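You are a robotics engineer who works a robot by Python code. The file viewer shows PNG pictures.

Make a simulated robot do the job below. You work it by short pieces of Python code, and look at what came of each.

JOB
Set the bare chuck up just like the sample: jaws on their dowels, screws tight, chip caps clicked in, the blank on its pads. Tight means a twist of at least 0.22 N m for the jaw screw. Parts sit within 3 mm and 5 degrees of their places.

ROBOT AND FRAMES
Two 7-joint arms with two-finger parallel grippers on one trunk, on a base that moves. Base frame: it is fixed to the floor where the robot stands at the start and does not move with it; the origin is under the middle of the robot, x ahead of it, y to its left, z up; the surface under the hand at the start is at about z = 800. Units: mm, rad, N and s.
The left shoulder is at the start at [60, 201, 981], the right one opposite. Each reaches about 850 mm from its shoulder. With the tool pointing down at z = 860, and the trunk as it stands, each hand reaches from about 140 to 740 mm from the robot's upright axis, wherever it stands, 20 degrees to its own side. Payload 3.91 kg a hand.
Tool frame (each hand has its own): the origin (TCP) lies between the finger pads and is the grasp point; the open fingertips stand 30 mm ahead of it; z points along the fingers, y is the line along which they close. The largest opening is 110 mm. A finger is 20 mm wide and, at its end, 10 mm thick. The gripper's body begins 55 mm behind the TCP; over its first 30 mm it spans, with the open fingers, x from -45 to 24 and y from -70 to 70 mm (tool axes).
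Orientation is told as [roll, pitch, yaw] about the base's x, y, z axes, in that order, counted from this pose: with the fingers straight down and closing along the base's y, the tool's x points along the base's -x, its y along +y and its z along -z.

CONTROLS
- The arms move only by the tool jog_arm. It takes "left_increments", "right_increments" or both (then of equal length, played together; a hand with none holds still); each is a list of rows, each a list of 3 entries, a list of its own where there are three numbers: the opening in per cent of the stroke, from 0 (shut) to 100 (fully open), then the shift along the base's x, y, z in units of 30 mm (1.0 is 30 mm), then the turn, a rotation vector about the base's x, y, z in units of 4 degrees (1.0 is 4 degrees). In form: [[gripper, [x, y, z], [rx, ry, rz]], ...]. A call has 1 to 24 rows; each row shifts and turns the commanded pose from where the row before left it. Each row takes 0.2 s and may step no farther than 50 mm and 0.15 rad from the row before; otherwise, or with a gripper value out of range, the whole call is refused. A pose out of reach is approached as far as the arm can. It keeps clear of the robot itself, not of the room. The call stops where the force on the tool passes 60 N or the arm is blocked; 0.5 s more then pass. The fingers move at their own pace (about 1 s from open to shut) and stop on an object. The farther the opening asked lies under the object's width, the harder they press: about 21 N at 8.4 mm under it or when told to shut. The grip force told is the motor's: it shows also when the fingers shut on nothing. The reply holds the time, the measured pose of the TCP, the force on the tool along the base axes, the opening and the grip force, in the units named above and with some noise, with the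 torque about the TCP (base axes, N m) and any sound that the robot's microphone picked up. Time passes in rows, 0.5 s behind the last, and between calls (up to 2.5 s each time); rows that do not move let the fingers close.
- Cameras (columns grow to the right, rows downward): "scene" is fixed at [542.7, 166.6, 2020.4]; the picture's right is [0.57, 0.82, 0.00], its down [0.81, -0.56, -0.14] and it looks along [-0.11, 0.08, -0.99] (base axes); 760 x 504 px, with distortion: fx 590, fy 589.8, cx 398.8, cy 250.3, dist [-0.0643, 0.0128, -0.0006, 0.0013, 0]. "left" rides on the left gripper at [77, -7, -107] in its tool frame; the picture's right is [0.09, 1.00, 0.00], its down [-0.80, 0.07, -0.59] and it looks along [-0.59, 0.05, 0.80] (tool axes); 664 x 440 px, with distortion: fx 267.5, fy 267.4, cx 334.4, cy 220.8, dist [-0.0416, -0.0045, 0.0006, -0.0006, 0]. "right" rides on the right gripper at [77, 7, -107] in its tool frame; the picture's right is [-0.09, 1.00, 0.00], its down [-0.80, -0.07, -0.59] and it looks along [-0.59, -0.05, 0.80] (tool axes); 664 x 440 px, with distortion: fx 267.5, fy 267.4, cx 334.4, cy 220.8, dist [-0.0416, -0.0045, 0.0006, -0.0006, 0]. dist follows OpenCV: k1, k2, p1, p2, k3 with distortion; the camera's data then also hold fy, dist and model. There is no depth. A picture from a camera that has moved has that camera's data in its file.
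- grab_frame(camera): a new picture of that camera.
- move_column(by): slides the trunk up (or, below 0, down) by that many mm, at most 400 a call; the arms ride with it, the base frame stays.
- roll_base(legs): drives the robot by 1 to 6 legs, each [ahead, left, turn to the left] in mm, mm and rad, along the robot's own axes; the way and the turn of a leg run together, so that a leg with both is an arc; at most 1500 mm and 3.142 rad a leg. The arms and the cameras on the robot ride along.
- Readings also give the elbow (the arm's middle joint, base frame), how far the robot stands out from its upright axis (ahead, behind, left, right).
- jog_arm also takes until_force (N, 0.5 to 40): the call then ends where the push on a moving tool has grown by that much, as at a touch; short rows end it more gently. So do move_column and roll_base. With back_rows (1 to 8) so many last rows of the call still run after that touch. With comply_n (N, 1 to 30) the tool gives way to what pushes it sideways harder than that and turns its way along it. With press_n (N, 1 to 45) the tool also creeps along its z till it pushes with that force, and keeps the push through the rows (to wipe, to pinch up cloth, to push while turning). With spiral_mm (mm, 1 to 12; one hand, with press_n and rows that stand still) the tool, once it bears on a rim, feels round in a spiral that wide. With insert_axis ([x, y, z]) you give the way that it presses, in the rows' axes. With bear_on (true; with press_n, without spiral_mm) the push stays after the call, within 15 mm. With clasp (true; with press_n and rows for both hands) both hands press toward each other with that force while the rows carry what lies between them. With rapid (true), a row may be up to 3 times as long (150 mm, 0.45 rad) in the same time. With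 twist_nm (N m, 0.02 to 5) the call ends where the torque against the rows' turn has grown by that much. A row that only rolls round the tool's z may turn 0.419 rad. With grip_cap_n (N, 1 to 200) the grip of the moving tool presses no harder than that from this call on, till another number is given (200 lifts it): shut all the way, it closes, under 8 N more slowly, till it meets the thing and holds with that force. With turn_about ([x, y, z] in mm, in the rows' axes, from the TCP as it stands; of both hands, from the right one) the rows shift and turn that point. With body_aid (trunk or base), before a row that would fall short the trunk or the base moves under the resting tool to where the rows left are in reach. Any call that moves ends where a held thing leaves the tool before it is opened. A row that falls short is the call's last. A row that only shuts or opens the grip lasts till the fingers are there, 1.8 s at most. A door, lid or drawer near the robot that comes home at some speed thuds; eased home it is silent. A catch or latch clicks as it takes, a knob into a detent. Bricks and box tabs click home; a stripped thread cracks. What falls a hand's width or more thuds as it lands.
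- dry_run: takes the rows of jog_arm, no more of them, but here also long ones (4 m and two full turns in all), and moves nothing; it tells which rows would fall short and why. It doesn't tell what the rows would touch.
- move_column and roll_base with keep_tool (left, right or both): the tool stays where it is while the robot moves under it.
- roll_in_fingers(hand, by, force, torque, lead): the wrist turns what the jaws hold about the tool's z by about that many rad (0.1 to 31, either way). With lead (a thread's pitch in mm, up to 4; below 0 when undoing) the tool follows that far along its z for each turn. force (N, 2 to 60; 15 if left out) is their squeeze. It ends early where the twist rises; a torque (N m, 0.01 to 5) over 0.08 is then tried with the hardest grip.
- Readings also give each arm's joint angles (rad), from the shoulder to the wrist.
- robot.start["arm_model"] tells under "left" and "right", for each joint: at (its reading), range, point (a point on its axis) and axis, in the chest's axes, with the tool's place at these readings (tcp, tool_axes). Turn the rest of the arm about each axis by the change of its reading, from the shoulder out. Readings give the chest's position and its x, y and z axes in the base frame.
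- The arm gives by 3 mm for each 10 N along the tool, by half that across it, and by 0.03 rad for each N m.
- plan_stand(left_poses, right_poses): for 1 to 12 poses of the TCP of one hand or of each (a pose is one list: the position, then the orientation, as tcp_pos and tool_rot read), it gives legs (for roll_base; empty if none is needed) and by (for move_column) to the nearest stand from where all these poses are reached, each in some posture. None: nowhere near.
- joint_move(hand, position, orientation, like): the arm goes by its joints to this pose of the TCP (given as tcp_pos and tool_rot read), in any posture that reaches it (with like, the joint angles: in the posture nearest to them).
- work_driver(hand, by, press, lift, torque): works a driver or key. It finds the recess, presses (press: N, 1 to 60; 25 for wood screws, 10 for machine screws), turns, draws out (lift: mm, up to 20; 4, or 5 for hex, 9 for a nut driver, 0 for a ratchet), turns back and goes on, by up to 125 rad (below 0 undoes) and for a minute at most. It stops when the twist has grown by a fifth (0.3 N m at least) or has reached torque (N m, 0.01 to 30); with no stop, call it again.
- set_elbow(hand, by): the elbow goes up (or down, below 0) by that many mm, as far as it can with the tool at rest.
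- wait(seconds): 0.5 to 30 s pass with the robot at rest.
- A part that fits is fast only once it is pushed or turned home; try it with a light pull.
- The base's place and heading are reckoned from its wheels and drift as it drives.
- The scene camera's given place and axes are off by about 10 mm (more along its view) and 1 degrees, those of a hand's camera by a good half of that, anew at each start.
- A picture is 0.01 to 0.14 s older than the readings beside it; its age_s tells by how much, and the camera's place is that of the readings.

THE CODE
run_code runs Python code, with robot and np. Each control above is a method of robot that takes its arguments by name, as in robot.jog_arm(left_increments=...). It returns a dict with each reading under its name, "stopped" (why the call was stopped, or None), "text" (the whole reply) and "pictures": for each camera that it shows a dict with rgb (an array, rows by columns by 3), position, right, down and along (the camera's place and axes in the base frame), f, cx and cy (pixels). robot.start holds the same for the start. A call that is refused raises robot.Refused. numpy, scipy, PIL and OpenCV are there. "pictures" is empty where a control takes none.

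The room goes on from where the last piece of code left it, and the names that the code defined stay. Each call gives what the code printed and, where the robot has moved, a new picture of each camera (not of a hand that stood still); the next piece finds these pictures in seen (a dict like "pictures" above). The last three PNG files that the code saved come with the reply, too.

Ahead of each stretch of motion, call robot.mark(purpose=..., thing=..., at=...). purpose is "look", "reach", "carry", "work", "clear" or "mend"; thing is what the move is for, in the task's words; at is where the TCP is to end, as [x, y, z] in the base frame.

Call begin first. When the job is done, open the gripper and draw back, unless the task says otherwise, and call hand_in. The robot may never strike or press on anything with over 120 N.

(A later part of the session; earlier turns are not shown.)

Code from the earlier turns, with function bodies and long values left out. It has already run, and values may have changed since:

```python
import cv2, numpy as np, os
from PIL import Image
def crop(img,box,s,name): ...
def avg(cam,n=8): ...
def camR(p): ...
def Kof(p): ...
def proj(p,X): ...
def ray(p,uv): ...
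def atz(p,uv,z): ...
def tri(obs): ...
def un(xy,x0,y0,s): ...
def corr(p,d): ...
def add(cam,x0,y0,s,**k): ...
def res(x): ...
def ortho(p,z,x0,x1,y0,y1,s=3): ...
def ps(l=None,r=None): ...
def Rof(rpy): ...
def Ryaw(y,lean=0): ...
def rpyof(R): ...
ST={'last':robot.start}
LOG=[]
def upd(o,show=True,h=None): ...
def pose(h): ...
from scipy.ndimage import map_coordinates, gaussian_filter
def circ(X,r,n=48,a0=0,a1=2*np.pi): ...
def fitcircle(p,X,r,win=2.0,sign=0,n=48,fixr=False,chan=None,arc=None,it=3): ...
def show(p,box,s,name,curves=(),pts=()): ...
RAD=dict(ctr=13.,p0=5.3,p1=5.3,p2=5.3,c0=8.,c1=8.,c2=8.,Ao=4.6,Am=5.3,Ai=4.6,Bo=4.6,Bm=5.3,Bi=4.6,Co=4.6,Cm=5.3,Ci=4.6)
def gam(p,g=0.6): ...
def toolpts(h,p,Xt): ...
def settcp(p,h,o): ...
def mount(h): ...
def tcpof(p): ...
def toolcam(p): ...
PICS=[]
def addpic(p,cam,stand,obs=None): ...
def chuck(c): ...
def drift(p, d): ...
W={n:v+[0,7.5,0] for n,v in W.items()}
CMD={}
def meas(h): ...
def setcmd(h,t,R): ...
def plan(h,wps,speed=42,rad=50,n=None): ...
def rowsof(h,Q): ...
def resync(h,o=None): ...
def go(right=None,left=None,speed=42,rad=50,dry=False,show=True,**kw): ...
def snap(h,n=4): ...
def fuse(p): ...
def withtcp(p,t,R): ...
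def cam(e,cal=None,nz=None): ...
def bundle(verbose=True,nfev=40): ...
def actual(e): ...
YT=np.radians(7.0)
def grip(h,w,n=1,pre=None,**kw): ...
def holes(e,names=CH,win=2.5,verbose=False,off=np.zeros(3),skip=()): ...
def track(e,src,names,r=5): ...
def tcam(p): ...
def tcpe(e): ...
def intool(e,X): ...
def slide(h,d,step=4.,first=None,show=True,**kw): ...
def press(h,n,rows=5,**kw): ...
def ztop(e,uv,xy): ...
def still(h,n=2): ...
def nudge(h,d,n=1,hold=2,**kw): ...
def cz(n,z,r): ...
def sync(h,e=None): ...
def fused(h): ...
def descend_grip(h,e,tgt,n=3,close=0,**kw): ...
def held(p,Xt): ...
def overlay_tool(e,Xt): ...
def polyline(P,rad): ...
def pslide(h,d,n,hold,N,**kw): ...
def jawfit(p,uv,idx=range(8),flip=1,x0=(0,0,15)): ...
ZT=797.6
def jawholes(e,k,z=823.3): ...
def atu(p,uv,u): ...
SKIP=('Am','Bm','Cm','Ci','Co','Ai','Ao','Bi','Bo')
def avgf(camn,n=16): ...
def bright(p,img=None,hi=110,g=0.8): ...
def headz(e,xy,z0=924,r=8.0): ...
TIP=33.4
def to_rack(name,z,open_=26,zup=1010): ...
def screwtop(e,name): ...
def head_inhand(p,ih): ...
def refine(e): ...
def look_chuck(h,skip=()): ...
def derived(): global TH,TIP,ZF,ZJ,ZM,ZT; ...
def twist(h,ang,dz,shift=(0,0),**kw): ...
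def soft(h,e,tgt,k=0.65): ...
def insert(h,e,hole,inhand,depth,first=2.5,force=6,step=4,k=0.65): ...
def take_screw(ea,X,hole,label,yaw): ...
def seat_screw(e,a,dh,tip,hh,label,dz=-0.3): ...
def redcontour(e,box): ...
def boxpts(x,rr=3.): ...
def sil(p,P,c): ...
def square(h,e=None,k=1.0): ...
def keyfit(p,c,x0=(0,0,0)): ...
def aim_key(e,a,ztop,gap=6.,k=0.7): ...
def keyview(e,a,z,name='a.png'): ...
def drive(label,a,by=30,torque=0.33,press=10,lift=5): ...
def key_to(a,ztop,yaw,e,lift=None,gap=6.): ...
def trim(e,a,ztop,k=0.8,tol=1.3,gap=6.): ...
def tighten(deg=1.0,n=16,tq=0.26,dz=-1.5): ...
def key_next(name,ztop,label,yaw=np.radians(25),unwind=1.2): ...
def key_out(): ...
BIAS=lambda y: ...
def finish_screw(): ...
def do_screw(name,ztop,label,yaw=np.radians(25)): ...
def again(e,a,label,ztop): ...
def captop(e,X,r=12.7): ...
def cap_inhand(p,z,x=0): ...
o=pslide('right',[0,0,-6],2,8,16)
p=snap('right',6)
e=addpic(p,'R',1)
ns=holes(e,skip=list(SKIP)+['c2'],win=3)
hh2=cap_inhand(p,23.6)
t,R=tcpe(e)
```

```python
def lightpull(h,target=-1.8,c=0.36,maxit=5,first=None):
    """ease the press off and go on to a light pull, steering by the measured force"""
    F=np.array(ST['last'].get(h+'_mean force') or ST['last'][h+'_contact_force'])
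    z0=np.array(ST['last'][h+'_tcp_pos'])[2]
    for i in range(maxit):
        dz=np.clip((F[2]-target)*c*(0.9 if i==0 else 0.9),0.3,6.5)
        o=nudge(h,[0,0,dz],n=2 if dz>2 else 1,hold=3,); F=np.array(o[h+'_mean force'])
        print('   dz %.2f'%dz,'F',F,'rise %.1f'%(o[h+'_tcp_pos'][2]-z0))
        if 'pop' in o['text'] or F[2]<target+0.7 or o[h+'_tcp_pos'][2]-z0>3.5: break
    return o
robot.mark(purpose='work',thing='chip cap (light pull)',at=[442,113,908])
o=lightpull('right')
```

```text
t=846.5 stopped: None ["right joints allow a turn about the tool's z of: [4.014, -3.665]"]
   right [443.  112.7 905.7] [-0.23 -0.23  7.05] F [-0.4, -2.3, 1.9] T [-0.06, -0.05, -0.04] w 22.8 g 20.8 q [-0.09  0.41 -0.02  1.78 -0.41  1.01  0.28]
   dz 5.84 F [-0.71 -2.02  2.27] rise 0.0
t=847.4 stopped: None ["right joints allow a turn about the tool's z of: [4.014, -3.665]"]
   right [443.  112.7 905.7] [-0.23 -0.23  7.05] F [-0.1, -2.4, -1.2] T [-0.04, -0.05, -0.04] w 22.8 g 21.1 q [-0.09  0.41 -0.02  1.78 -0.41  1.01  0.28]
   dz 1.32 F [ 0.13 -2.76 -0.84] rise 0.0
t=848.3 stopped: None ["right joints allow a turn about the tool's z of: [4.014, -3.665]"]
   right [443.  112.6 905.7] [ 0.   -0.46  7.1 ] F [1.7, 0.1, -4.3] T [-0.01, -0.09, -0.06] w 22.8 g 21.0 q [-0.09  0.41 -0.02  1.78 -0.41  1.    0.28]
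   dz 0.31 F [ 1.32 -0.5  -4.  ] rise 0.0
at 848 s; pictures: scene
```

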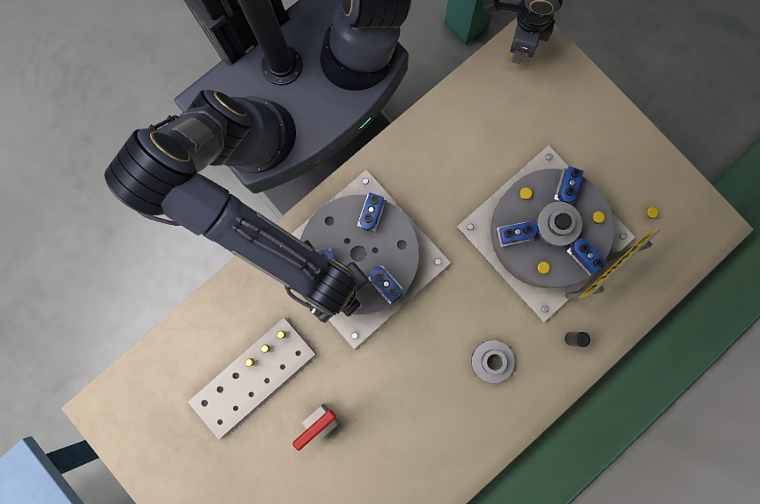

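```python
robot.mark(purpose='clear',thing='chip cap',at=[431,-38.7,885])
o=grip('right',40); sync('right')
SKIP=list(SKIP)+['c2'] if not isinstance(SKIP,set) else SKIP|{'c2'}
t=CMD['right']['t']; s=W['q2']
go(right=[(t[0],t[1],985,None,None,34),(s[0]+2,s[1]+45,975,YT),(s[0],s[1],935),(s[0],s[1],885)],rad=40)
p=snap('right'); eq=addpic(p,'R',1); print(holes(eq,['hd0','hd1','hd2'])); refine(eq); print(intool(eq,s))
pl=snap('left'); el=addpic(pl,'L',1); print(tcpe(el)[0]); X1=captop(el,W['cap1'],11.75); print(X1)
show(cam(el),(260,110,420,250),6,'a.png',curves=[circ(X1,11.75),circ(X1-[0,0,10],12),circ([*X1[:2],ZT],7)])
show(cam(eq),(180,110,420,270),5,'b.png',curves=[circ(W['q2'],8),circ([*W['q2'][:2],815.5],8),circ(W['q1'],8),circ([*W['q1'][:2],815.5],8)])
```

```text
t=850.0 stopped: None ["right joints allow a turn about the tool's z of: [4.014, -3.665]"]
   right [441.9 112.9 906.8] [ 0.   -0.17  7.1 ] F [0.2, -0.5, 0.8] T [0.01, 0.0, 0.01] w 39.6 g 0.1 q [-0.09  0.41 -0.02  1.78 -0.41  1.01  0.28]
t=852.2 stopped: None ["right joints allow a turn about the tool's z of: [4.363, -3.142]"]
   right [432.9 -39.3 885.2] [0.23 0.06 7.1 ] F [0.3, -0.1, -0.2] T [0.0, 0.0, -0.01] w 34.7 g 0.1 q [ 0.2   0.35 -0.15  1.76 -0.34  0.95 -0.17]
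   meas-cmd [ 1.91 -0.58  0.2 ] [0.22 0.09 0.1 ]
   cam-cmd [ 0.3  -1.41  0.35] [0.23 0.19 0.1 ]
['hd0', 'hd1', 'hd2']
   tcp by picture [432.61 -40.19 884.76] [0.29 0.11 7.07] nz [ 0.52 -0.47 -0.52] n 3 rms 0.42
[ 1.34  1.42 45.92]
   cam-cmd [ 0.03 -1.12 -2.9 ] [-0.24 -0.14  0.09]
[210.57 715.8  868.7 ]
   cap by picture [0.5  0.27 0.  ] r 11.63 rms 0.09 n 1.00
   in tool [ 0.73  1.05 51.87]
[209.45 715.83 816.83]
at 852 s; pictures: scene, right, a.png, b.png
```

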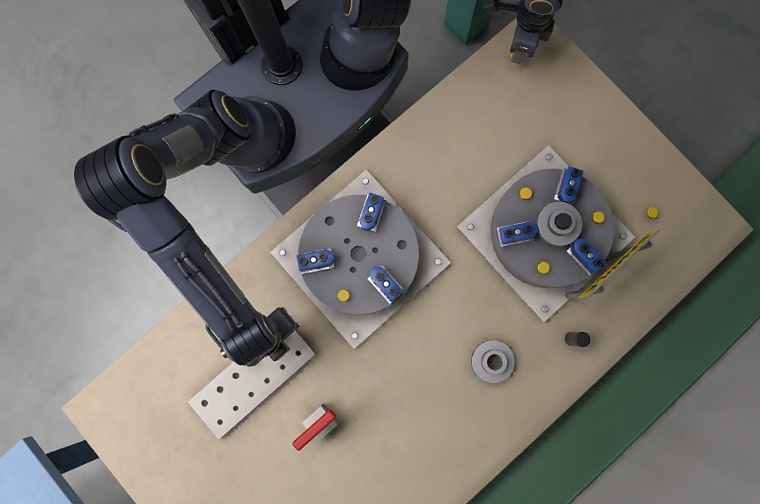

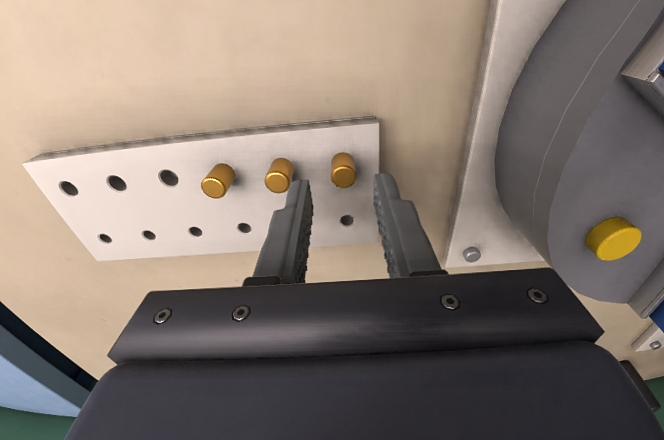

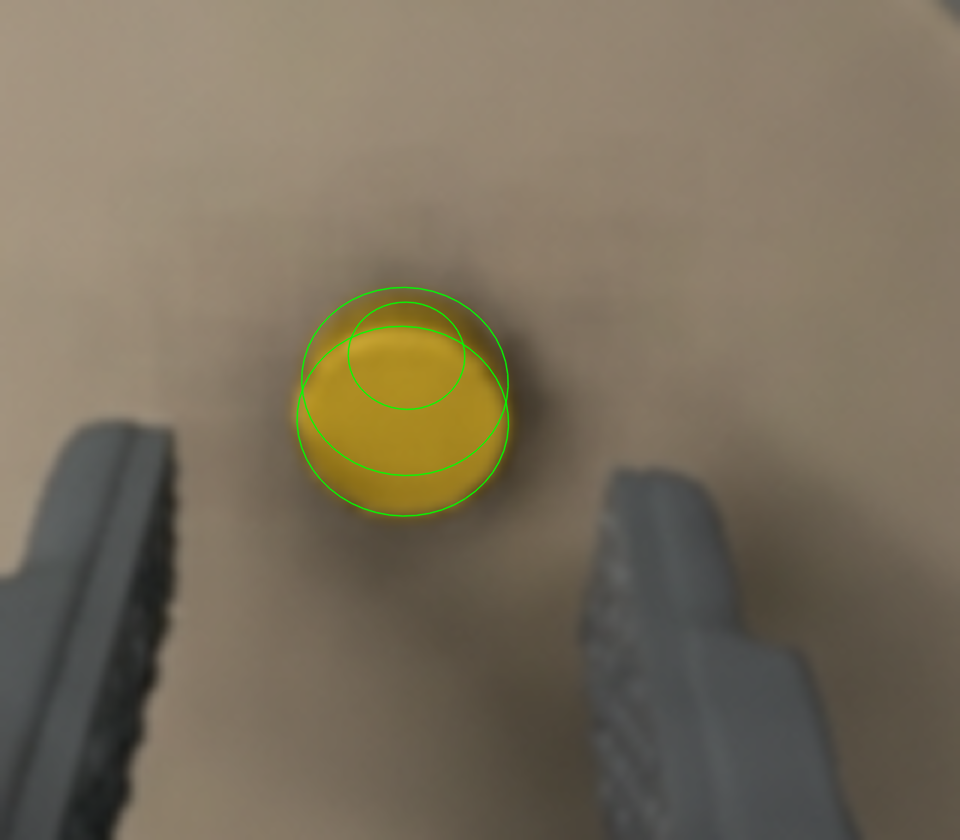

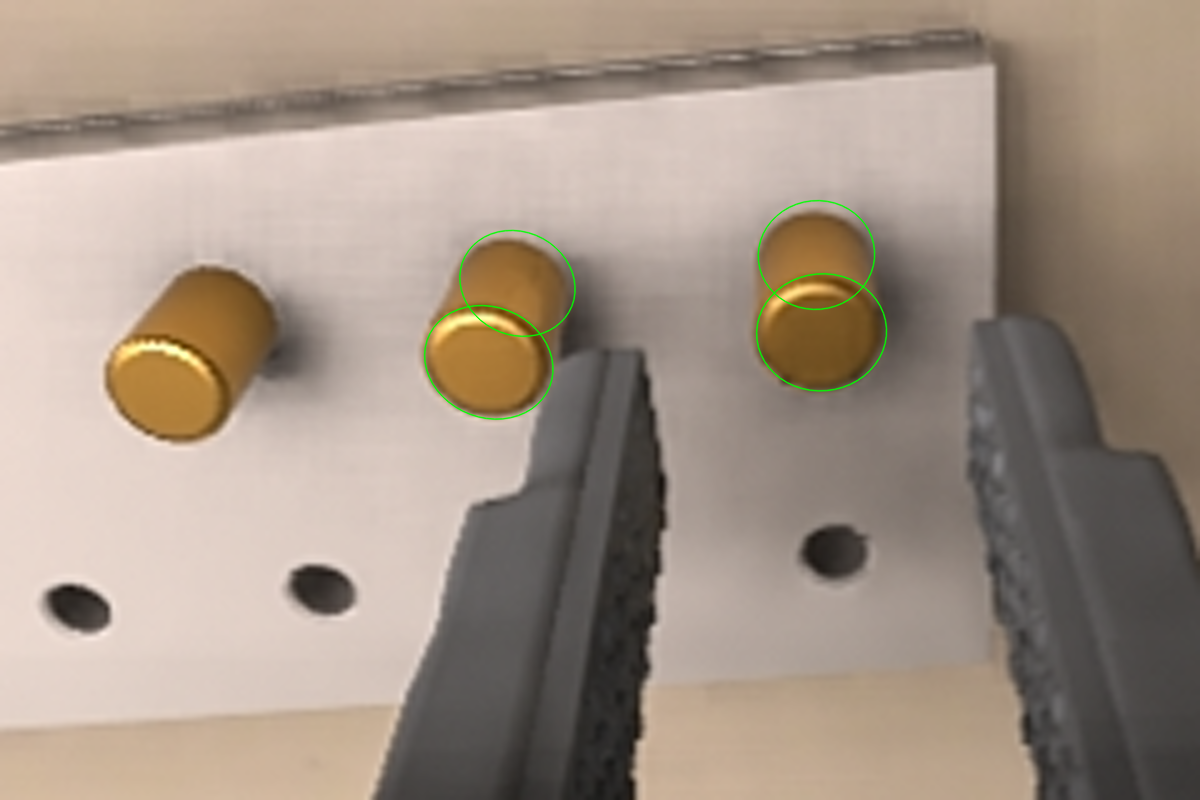

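```python
robot.mark(purpose='reach',thing='chip cap',at=[209.5,715.8,840.5])
o=descend_grip('left',el,soft('left',el,X1+[0,0,23.7]))
p=snap('left'); e=addpic(p,'L',1); print(tcpe(e)[0]); z=tcpe(e)[0][2]-X1[2]; print(z); hh=cap_inhand(p,z)
a=W['c0']; t=CMD['left']['t']
wp=[(t[0],t[1],900),(290,560,975,np.radians(15)),(a[0]+3,a[1]+70,985,np.radians(-20)),(a[0],a[1],965),(a[0],a[1],ZF+8+8+10+z)]
go(left=wp,dry=True)
```

```text
t=853.8 stopped: None ["left joints allow a turn about the tool's z of: [3.142, -4.189]"]
   left [208.4 714.6 839.2] [-0.34  0.23 39.88] F [-0.3, -0.7, -0.4] T [0.0, 0.02, 0.04] w 22.8 g 21.2 q [-0.33  0.28 -1.11  2.15  0.    0.63 -0.16]
   cam-cmd [ 0.12 -0.92 -1.24] [-0.37 -0.16  0.01]
[208.87 714.79 839.9 ]
23.074371690791963
   cap in hand [-1.74  0.13 23.07] rms 0.21 n 1.00
18 rows; every row is in reach
at 854 s; pictures: scene, left
```

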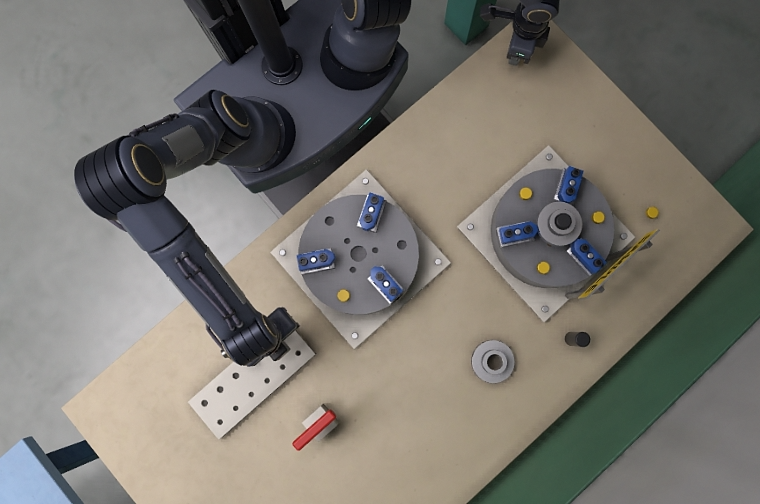

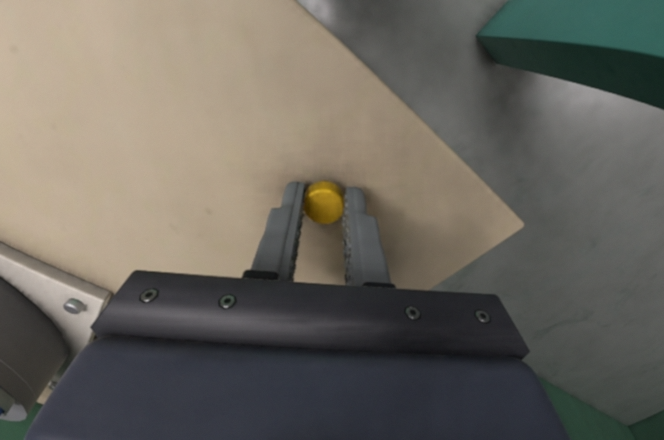

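```python
off=Ryaw(np.radians(-20))@np.array([hh[0],hh[1],0]); b=a-off
robot.mark(purpose='carry',thing='chip cap',at=[b[0],b[1],ZF+10+z])
wp=[(t[0],t[1],900),(290,560,975,np.radians(15)),(b[0]+3,b[1]+70,985,np.radians(-20)),(b[0],b[1],965),(b[0],b[1],ZF+8+8+10+z)]
go(left=wp)
e=look_chuck('left',skip=list(SKIP)+['c0']); hh=cap_inhand(e['p'],z); t_,R_=tcpe(e); print('cap top',t_+R_@hh,'hole',a)
show(cam(e),(250,130,410,260),6,'a.png',curves=[circ(t_+R_@hh,11.75),circ(a,RAD['c0'])])
```

```text
t=858.6 stopped: None ["left joints allow a turn about the tool's z of: [4.189, -1.745]"]
   left [301.  170.8 920.2] [ -0.29   0.17 -19.94] F [0.5, 0.6, 1.0] T [-0.04, 0.0, -0.02] w 22.8 g 21.0 q [-1.28  0.83 -0.47  1.61  0.15  1.05  0.35]
   meas-cmd [ 1.12 -1.49 -3.11] [-0.21  0.26  0.06]
   cam-cmd [ 0.77  1.69 -2.74] [-0.23  0.24  0.09]
   no features
    []
   no features
   cap in hand [-1.68 -0.05 23.07] rms 0.16 n 1.00
cap top [302.29 171.69 897.31] hole [301.55 171.82 874.24]
at 859 s; pictures: scene, left, a.png
```

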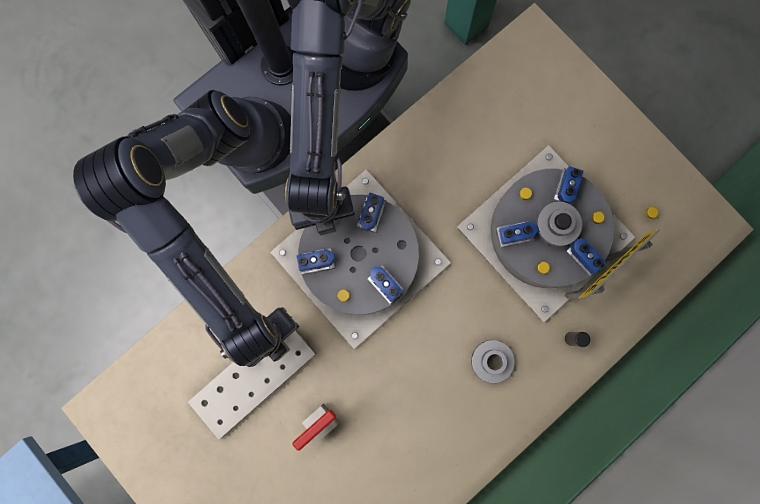

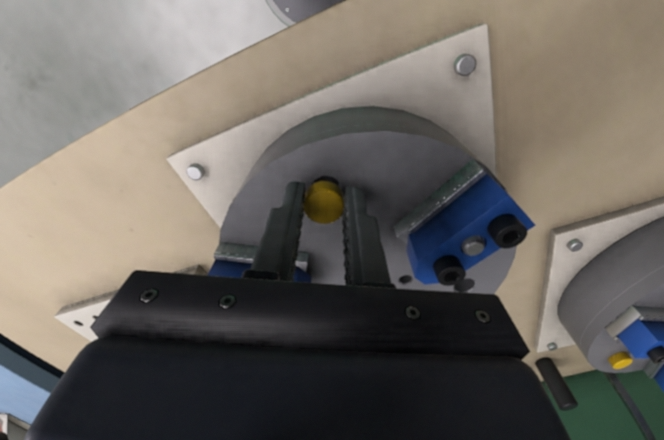

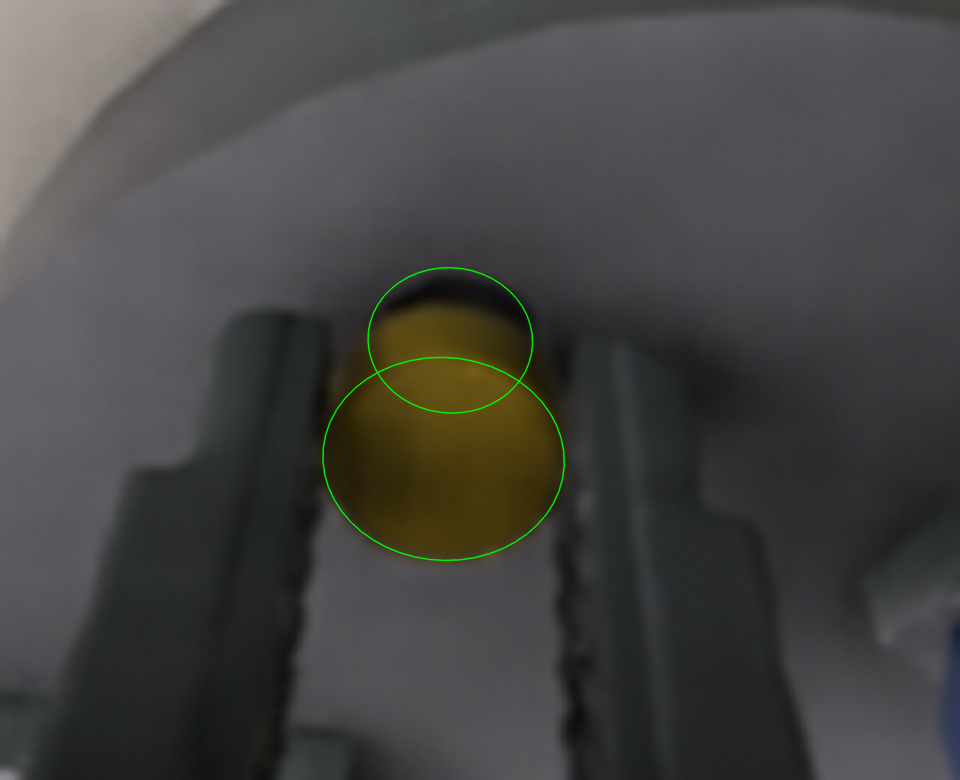

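```python
p=cam(e)
print({n:proj(p,W[n])[0].round(1).tolist() for n in ['b0','b1','k0','p1','sb0','c0']})
for n in ['b0','b1','p1']:
    u=proj(p,W[n])[0]
def crop(p,c,h=16,s=12,curves=(),pts=()):
    show(p,(c[0]-h,c[1]-h,c[0]+h,c[1]+h),s,'_t.png',curves,pts); return np.array(Image.open('_t.png'))
ims=[crop(p,proj(p,W[n])[0].round(),curves=[circ(W[n],r)],pts=[W[n]]) for n,r in [('b0',7),('b1',7),('p1',RAD['p1']),('c0',RAD['c0'])]]
Image.fromarray(np.hstack(ims)).save('a.png')
yw=np.radians(-20)
f=fitcircle(p,W['c0'],RAD['c0'],win=2.5,sign=1,arc=(yw+np.pi-0.95,yw+np.pi+0.95),fixr=True); print(f, f['X']-W['c0'])
f=fitcircle(p,W['p1'],RAD['p1'],win=2.5,sign=1); print(f, f['X']-W['p1'])
```

```text
{'b0': [193.5, 171.2], 'b1': [464.6, 63.5], 'k0': [165.4, 157.0], 'p1': [403.8, 277.9], 'sb0': [573.2, 244.2], 'c0': [324.6, 186.6]}
{'X': array([302.65, 172.47, 874.24]), 'r': 8.95, 'uv': array([325.96, 187.82]), 'rms': np.float64(0.20657637020755978), 'n': np.float64(1.0)} [1.1  0.65 0.  ]
{'X': array([403.65, 215.05, 874.24]), 'r': np.float64(5.168481359997038), 'uv': array([405.08, 278.97]), 'rms': np.float64(0.29630798732064945), 'n': np.float64(1.0)} [1.63 0.97 0.  ]
at 859 s; pictures: _t.png, a.png
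```

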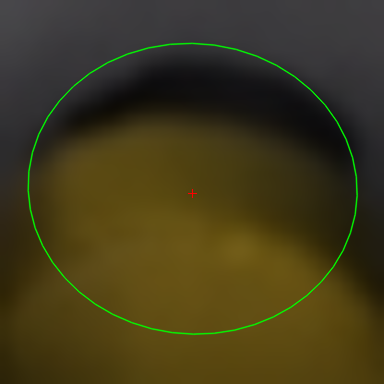

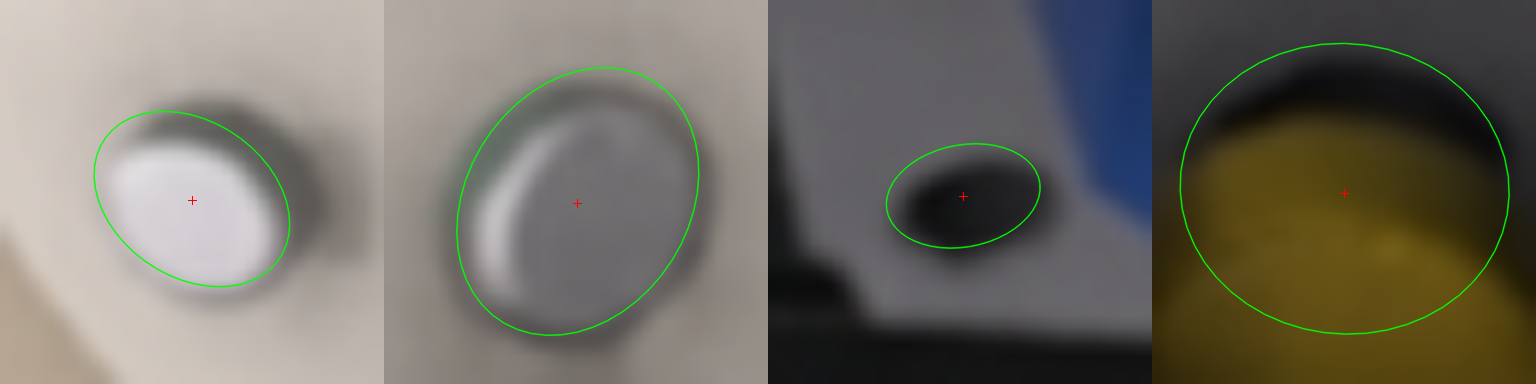

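```python
e['obs']['c0']=(np.array([325.96,187.82]),.25); e['obs']['p1']=(np.array([405.08,278.97]),.3); refine(e)
t_,R_=tcpe(e); tip=hh+[0,0,18]; d=a-(t_+R_@tip); print(d)
robot.mark(purpose='work',thing='chip cap',at=[b[0],b[1],ZF+10+z])
o=insert('left',e,a,tip,8,force=7,step=3,k=0.8)
```

```text
tcp by picture [300.14 171.61 919.62] [ -0.3    0.17 -19.94] nz [-0.68 -0.79 -0.77] n 2 rms 0.16
[ 0.03  1.   -4.3 ]
   shift [ 0.03  1.   -4.3 ] track err [ 0.27 -0.69 -3.69] -> [ 0.08  0.86 -4.3 ]
t=860.3 stopped: stopped in row 5 (left hand): the force on the tool changed by as much as was asked; the commanded pose now lies on the row's line, as far along as the tool got ["left joints allow a turn about the tool's z of: [4.189, -2.094]", "stopped in row 5 (left hand): the force on the tool changed by as much as was asked; the commanded pose now lies on the row's line, as far along as the tool got"]
   left [300.2 173.8 908.2] [ -0.29   0.29 -19.94] F [-0.4, -0.1, 0.5] T [0.01, 0.03, -0.02] w 22.8 g 21.2 q [-1.27  0.84 -0.46  1.62  0.15  1.02  0.35]
at 860 s; pictures: scene, left
```

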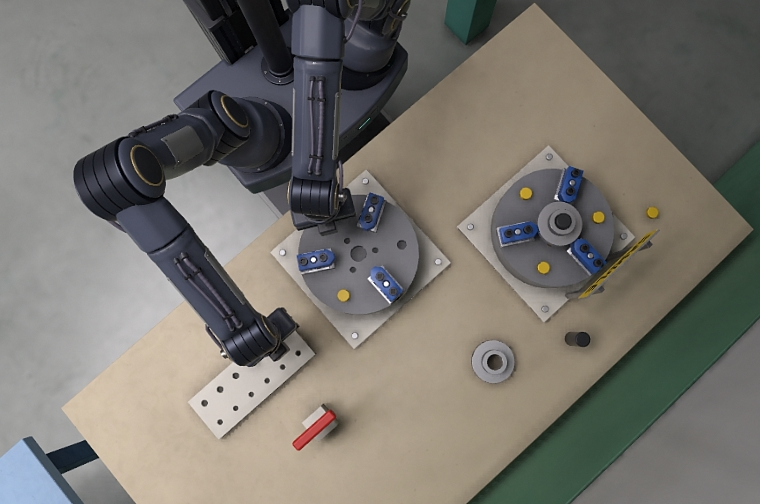

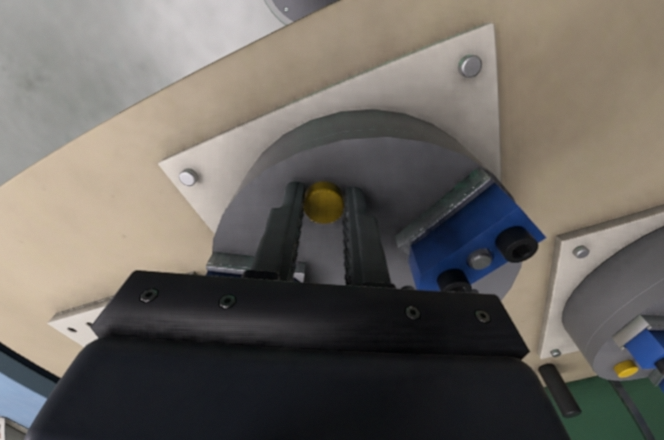

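```python
o=pslide('left',[0,0,-2],1,6,15); print(o['left_mean force'])
```

```text
t=861.9 stopped: None ["left joints allow a turn about the tool's z of: [4.189, -2.618]", 'heard: snap']
   left [301.2 172.2 908.4] [ -0.34   0.   -20.05] F [-0.2, 1.8, 16.7] T [0.03, -0.04, 0.02] w 22.8 g 21.2 q [-1.27  0.84 -0.46  1.62  0.15  1.01  0.35]
[-0.21, 1.36, 15.7]
at 862 s; pictures: scene
```

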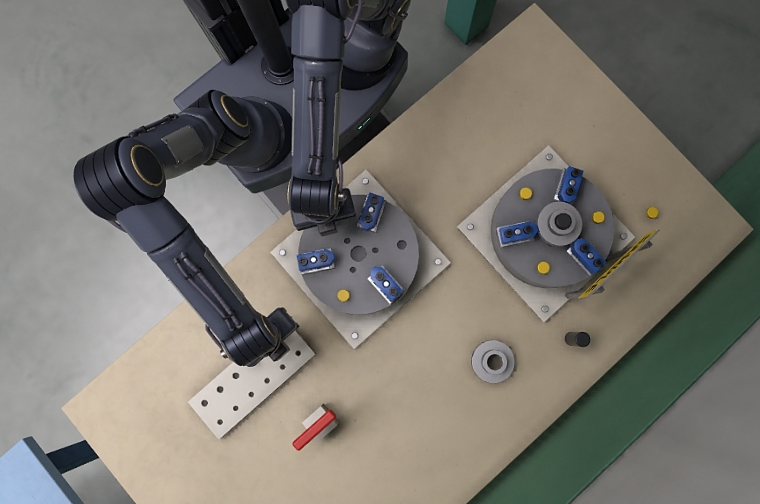

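```python
robot.mark(purpose='work',thing='chip cap (light pull)',at=[301,172,908])
o=lightpull('left',target=-1.7)
```

```text
t=862.9 stopped: None ["left joints allow a turn about the tool's z of: [4.189, -2.618]"]
   left [301.2 172.2 908.4] [ -0.34   0.   -20.05] F [2.5, -1.2, 2.4] T [-0.02, -0.09, 0.02] w 22.8 g 21.0 q [-1.27  0.84 -0.46  1.63  0.15  1.01  0.35]
   dz 5.64 F [ 1.46 -0.79  1.78] rise 0.0
t=863.8 stopped: None ["left joints allow a turn about the tool's z of: [4.189, -2.618]"]
   left [301.2 172.3 908.4] [ -0.29   0.11 -20.  ] F [1.1, -3.5, -0.9] T [-0.07, -0.08, -0.01] w 22.8 g 21.1 q [-1.27  0.84 -0.46  1.63  0.15  1.01  0.35]
   dz 1.13 F [ 1.32 -3.23 -0.98] rise 0.0
t=864.7 stopped: None ["left joints allow a turn about the tool's z of: [4.189, -2.094]"]
   left [301.2 172.3 908.4] [ -0.29   0.   -20.  ] F [3.7, -3.7, -2.1] T [-0.03, -0.08, -0.01] w 22.8 g 21.0 q [-1.27  0.84 -0.46  1.63  0.15  1.01  0.35]
   dz 0.30 F [ 3.03 -4.32 -1.5 ] rise 0.0
at 865 s; pictures: scene
```

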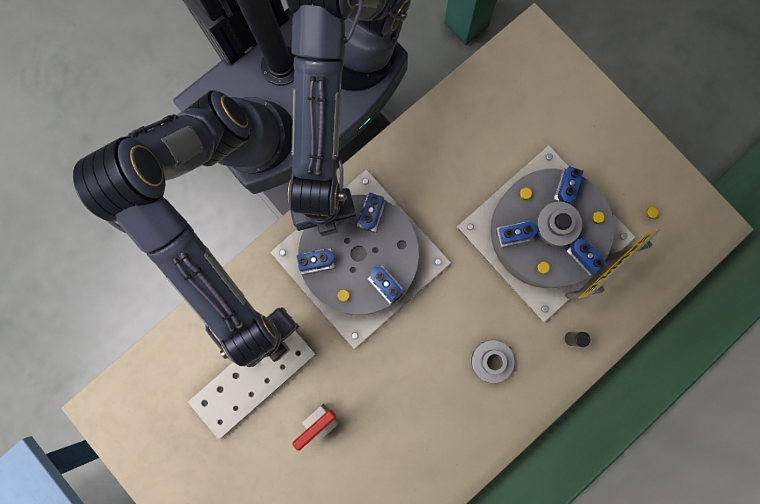

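```python
robot.mark(purpose='clear',thing='chip cap',at=[301,172,985])
o=grip('left',40); sync('left'); SKIP=list(SKIP)+['c0']
c2=np.array([660.6,749.2,817.])
def leanpose(top,yaw,lean,below=8.5,s=5.0):
    """TCP such that the lower fingertip corner is `below` under `top` and s mm short of the axis"""
    R=Ryaw(yaw,lean); corner=R@np.array([10,0,TIP]); fw=np.array([np.cos(yaw),np.sin(yaw),0])
    return np.array(top)-[0,0,below]-s*fw-corner
t=CMD['left']['t']
for yw in [0,10,20]:
  for ln in [14,18,22,26]:
    g=leanpose(c2,np.radians(yw),np.radians(ln))
    print(yw,ln,g.round(0),end=' ')
    go(left=[(t[0],t[1],1000),(450,640,1040,np.radians(yw),np.radians(ln/2)),(g[0]-10,g[1],g[2]+60,np.radians(yw),np.radians(ln)),(g[0],g[1],g[2])],dry=True)
ps=avg('scene',8); es=dict(p=ps,cam='S',stand=1,obs={}); 
show(cam(es),(540,170,700,340),6,'a.png',curves=[circ(c2,12)])
```

```text
t=865.9 stopped: None ["left joints allow a turn about the tool's z of: [4.189, -2.618]"]
   left [300.8 172.4 908.7] [ -0.29   0.11 -20.  ] F [-0.2, -0.2, 0.7] T [0.0, -0.02, 0.01] w 39.6 g 0.0 q [-1.27  0.84 -0.46  1.63  0.15  1.02  0.35]
0 14 [658. 749. 842.] 23 rows; left hand would fall short: row 21 (row 21: joint 4 at its end (1 is at the shoulder); short by 7.0 mm and 0.0 rad; no clear posture reaches the last pose from here; it does with the base 100.0 mm ahead and 0.0 to the left; it does with the tool turned by [0.367, -0.367, 0.087] rad about the base axes; with body_aid the robot looks for a place from which the rows are in reach)
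0 18 [655. 749. 842.] 23 rows; every row is in reach
0 22 [653. 749. 842.] 23 rows; every row is in reach
0 26 [651. 749. 841.] 23 rows; every row is in reach
10 14 [658. 749. 842.] 23 rows; left hand would fall short: row 23 (row 23: joint 4 at its end (1 is at the shoulder); short by 15.0 mm and 0.0 rad; the last pose is in reach with the trunk moved by 50.0 mm; with body_aid the robot looks for a place from which the rows are in reach)
10 18 [655. 748. 842.] 23 rows; every row is in reach
10 22 [653. 748. 842.] 23 rows; every row is in reach
10 26 [651. 747. 841.] 23 rows; every row is in reach
20 14 [658. 748. 842.] 23 rows; left hand would fall short: row 23 (row 23: joint 4 at its end (1 is at the shoulder); short by 8.0 mm and 0.0 rad; the last pose is in reach with the trunk moved by 50.0 mm; with body_aid the robot looks for a place from which the rows are in reach)
20 18 [656. 747. 842.] 23 rows; every row is in reach
20 22 [653. 747. 842.] 23 rows; every row is in reach
20 26 [651. 746. 841.] 23 rows; every row is in reach
at 866 s; pictures: scene, left, a.png
```

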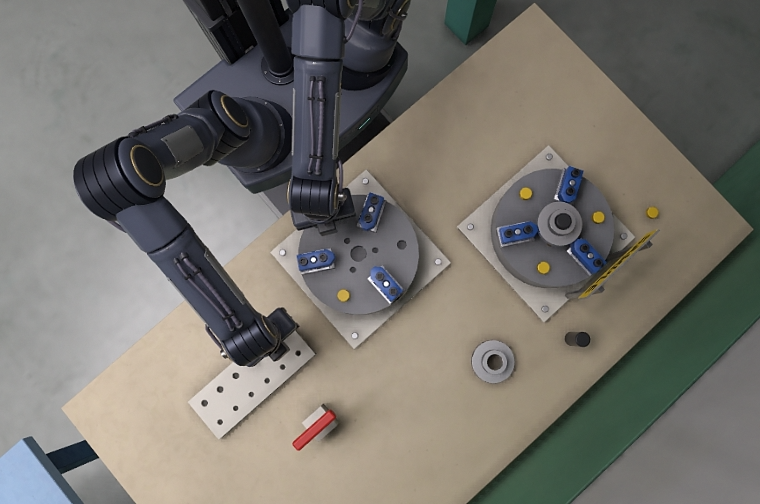

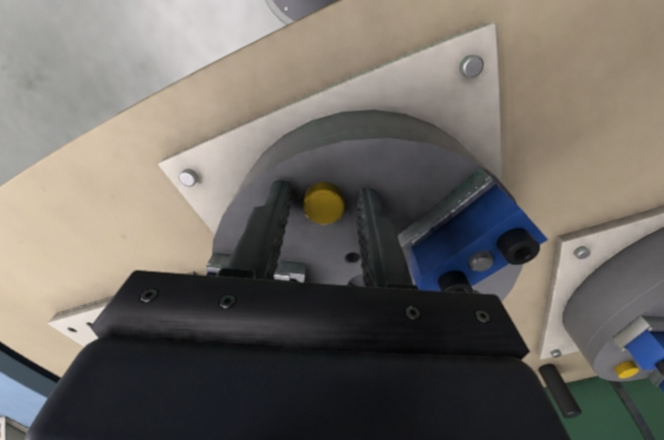

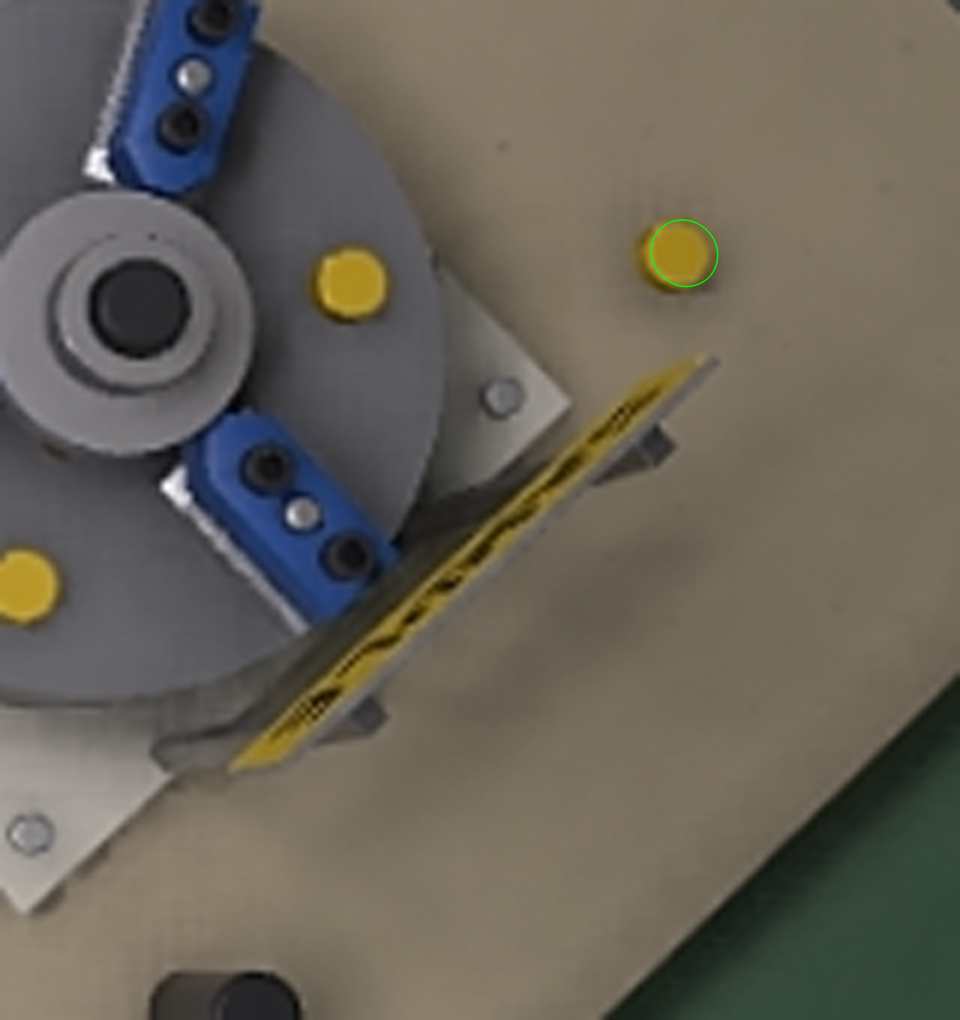

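```python
f=fitcircle(cam(es),c2,11.75,win=2.5,sign=-1,chan=[.5,.5,-1],fixr=True); print(f); c2=f['X'].copy()
Y2,L2=np.radians(-8),np.radians(23)
g=leanpose(c2,Y2,L2); hov=g+Ryaw(Y2,L2)@[0,0,-30]; print(g,hov)
t=CMD['left']['t']
wp=[(t[0],t[1],1005),(420,660,1015,Y2,np.radians(12)),(590,762,935,Y2,L2),(hov[0],hov[1],hov[2])]
go(left=wp,dry=True)
robot.mark(purpose='reach',thing='chip cap',at=g.tolist())
go(left=wp,rad=60)
pl=snap('left',6); el=addpic(pl,'L',1); print(tcpe(el)[0]); X2=captop(el,c2,11.75); print(X2)
u=proj(cam(el),X2)[0]
show(cam(el),(u[0]-80,u[1]-60,u[0]+80,u[1]+70),6,'a.png',curves=[circ(X2,11.75),circ(X2-[0,0,10],12),circ([*X2[:2],ZT],8)])
```

```text
{'X': array([659.1 , 746.06, 817.  ]), 'r': 11.75, 'uv': array([652.03, 211.95]), 'rms': np.float64(0.3301676699372479), 'n': np.float64(1.0)}
[650.98 747.2  841.64] [639.37 748.83 869.26]
23 rows; every row is in reach
t=871.6 stopped: None ["left joints allow a turn about the tool's z of: [2.443, -3.84]"]
   left [640.8 748.4 867.5] [  0.11 -22.86  -8.25] F [0.0, 0.5, 0.7] T [0.01, 0.0, -0.01] w 39.6 g 0.1 q [ 0.13  1.09 -0.56  0.61  0.45  1.07 -0.75]
   meas-cmd [ 1.43 -0.43 -1.76] [ 0.12  0.12 -0.21]
   cam-cmd [ 0.58  0.37 -1.04] [ 0.1   0.04 -0.05]
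[640.38 748.8  867.86]
   cap by picture [2.48 2.58 0.  ] r 11.46 rms 0.25 n 1.00
   in tool [ 0.76  2.72 54.9 ]
[661.23 748.66 817.  ]
at 872 s; pictures: scene, left, a.png
```

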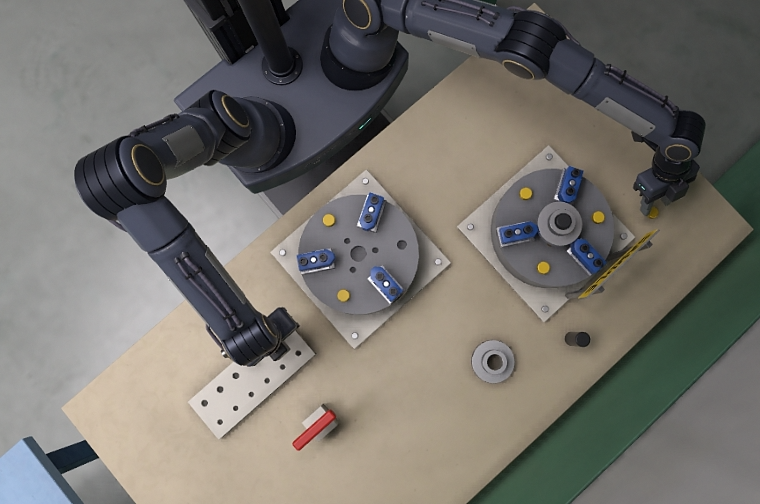

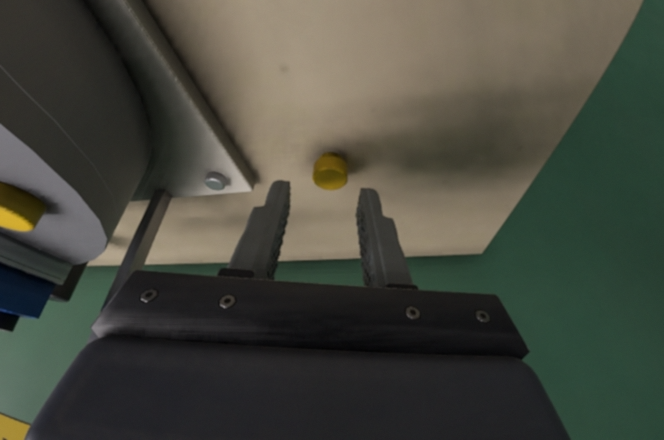

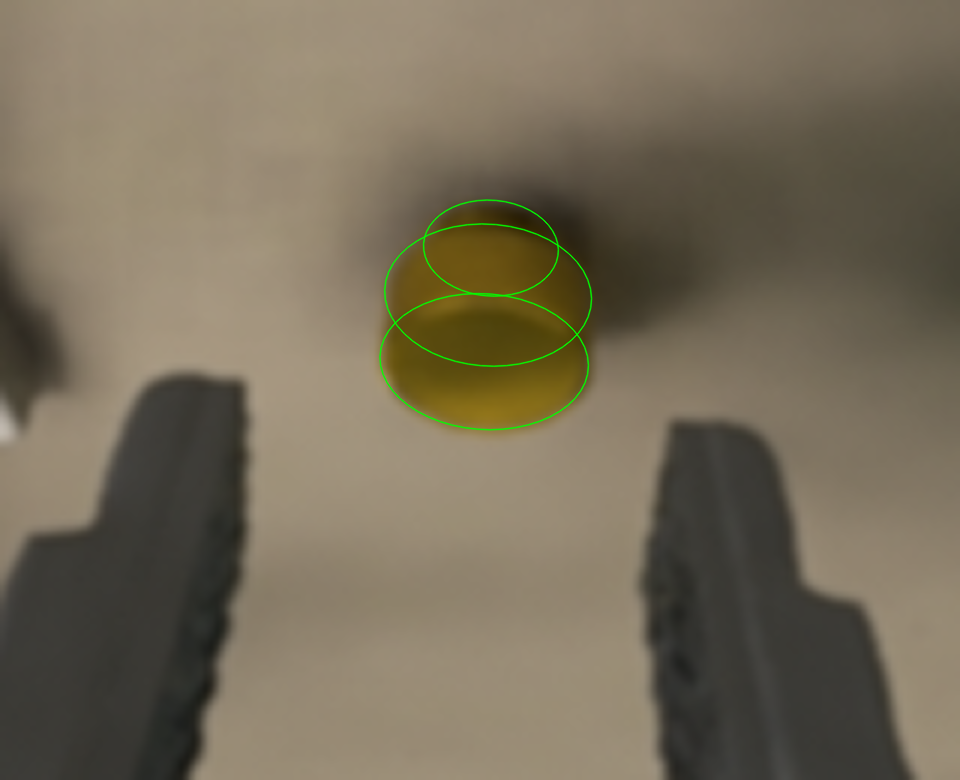

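```python
def capwidth(p,X,dz=(2,3,4,5,6,7)):
    """apparent diameter of the head, measured across the view at some depths under the top"""
    img=p['rgb'].astype(float); yel=(img[...,0]+img[...,1])/2-img[...,2]; v=X-p['position']; side=np.cross(v,[0,0,1.]); side/=np.linalg.norm(side); out=[]
    for d in dz:
        s=np.arange(-17,17.01,.05); u=proj(p,X-[0,0,d]+s[:,None]*side)
        b=map_coordinates(gaussian_filter(img[...,2],.4),[u[:,1],u[:,0]],order=3); g=b[12:]-b[:-12]; sm=s[6:-6]
        l=sm[(np.where((sm>-14.5)&(sm<-9.5),-g,-1e9)).argmax()]; r=sm[(np.where((sm<14.5)&(sm>9.5),g,-1e9)).argmax()]; out.append((r-l,(r+l)/2))
    return np.array(out).T
prev=[x for x in PICS if x['cam']=='L'][-4]
print(tcpe(prev)[0]); print(capwidth(cam(prev),X1,(1,2,3,4))); print(capwidth(cam(el),X2))
sb2=W['sb1']+W['sb3']-W['sb0']; print(sb2)
p=cam(el); u=proj(p,sb2)[0]; print(u)
Image.fromarray(crop(p,u.round(),h=24,curves=[circ(sb2,6.5)],pts=[sb2])).save('a.png')
```

```text
[210.57 715.8  868.7 ]
[[24.35 24.7  24.85 24.85]
 [-0.87 -0.9  -0.87 -0.82]]
[[23.7  23.55 23.55 23.45 23.6  23.55]
 [-0.25 -0.22 -0.27 -0.27 -0.3  -0.17]]
[665.4  665.79 813.89]
[214.83 179.44]
at 872 s; pictures: _t.png, a.png
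```

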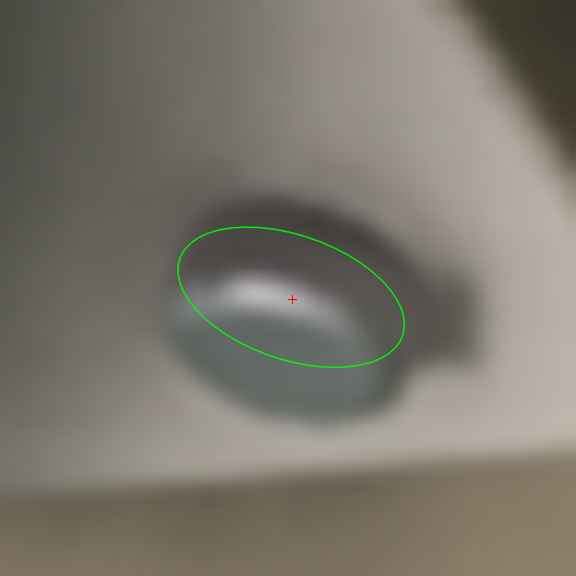

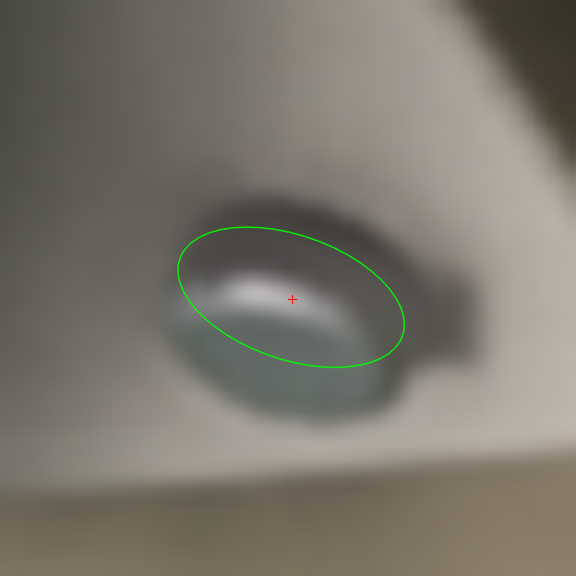

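```python
v=X2-cam(el)['position']; v/=np.linalg.norm(v); X2h=X2+1.0*v; g=leanpose(X2h,Y2,L2,below=8.5,s=5.0); print(X2h,g)
t_,R_=tcpe(el); d=soft('left',el,g)-t_; print(d); gg=CMD['left']['g']
lat=np.array([0,1.,0])*(d[1]+d[0]*np.tan(-Y2)); rest=d-lat
rows=[[gg,((lat*wl+rest*wz)/30).tolist(),[0,0,0]] for wl,wz in zip([.7,.3,0],[.45,.35,.2])]+[[gg,[0,0,0],[0,0,0]]]
o=upd(robot.jog_arm(left_increments=rows),True,'left'); CMD['left']['t']=CMD['left']['t']+d
pl=snap('left',6); e2=addpic(pl,'L',1); print(tcpe(e2)[0]-g); X2b=captop(e2,X2h,11.75); print(X2b); print(capwidth(cam(e2),X2b))
u=proj(cam(e2),X2b)[0]
show(cam(e2),(u[0]-80,u[1]-60,u[0]+80,u[1]+70),6,'a.png',curves=[circ(X2b,11.75),circ(X2b-[0,0,10],12),circ([*X2b[:2],ZT],8)])
```

```text
[662.   748.59 816.36] [653.87 749.73 841.  ]
[ 13.85   0.92 -27.7 ]
t=872.8 stopped: None ["left joints allow a turn about the tool's z of: [2.443, -3.84]"]
   left [653.5 749.1 840.5] [  0.11 -22.75  -8.25] F [0.2, -0.3, 0.2] T [0.01, 0.01, 0.01] w 39.6 g 0.0 q [ 0.17  1.18 -0.55  0.51  0.45  1.07 -0.73]
   cam-cmd [-0.25 -0.36 -0.85] [ 0.    0.11 -0.1 ]
[-0.64 -0.48 -0.4 ]
   cap by picture [ 1.81 -0.22  0.  ] r 10.69 rms 0.26 n 1.00
   in tool [ 0.75  0.28 25.99]
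[662.57 748.21 816.36]
[[23.85 23.75 23.7  23.65 23.85 24.  ]
 [-0.22 -0.17 -0.15 -0.12 -0.22 -0.25]]
at 873 s; pictures: scene, left, a.png
```

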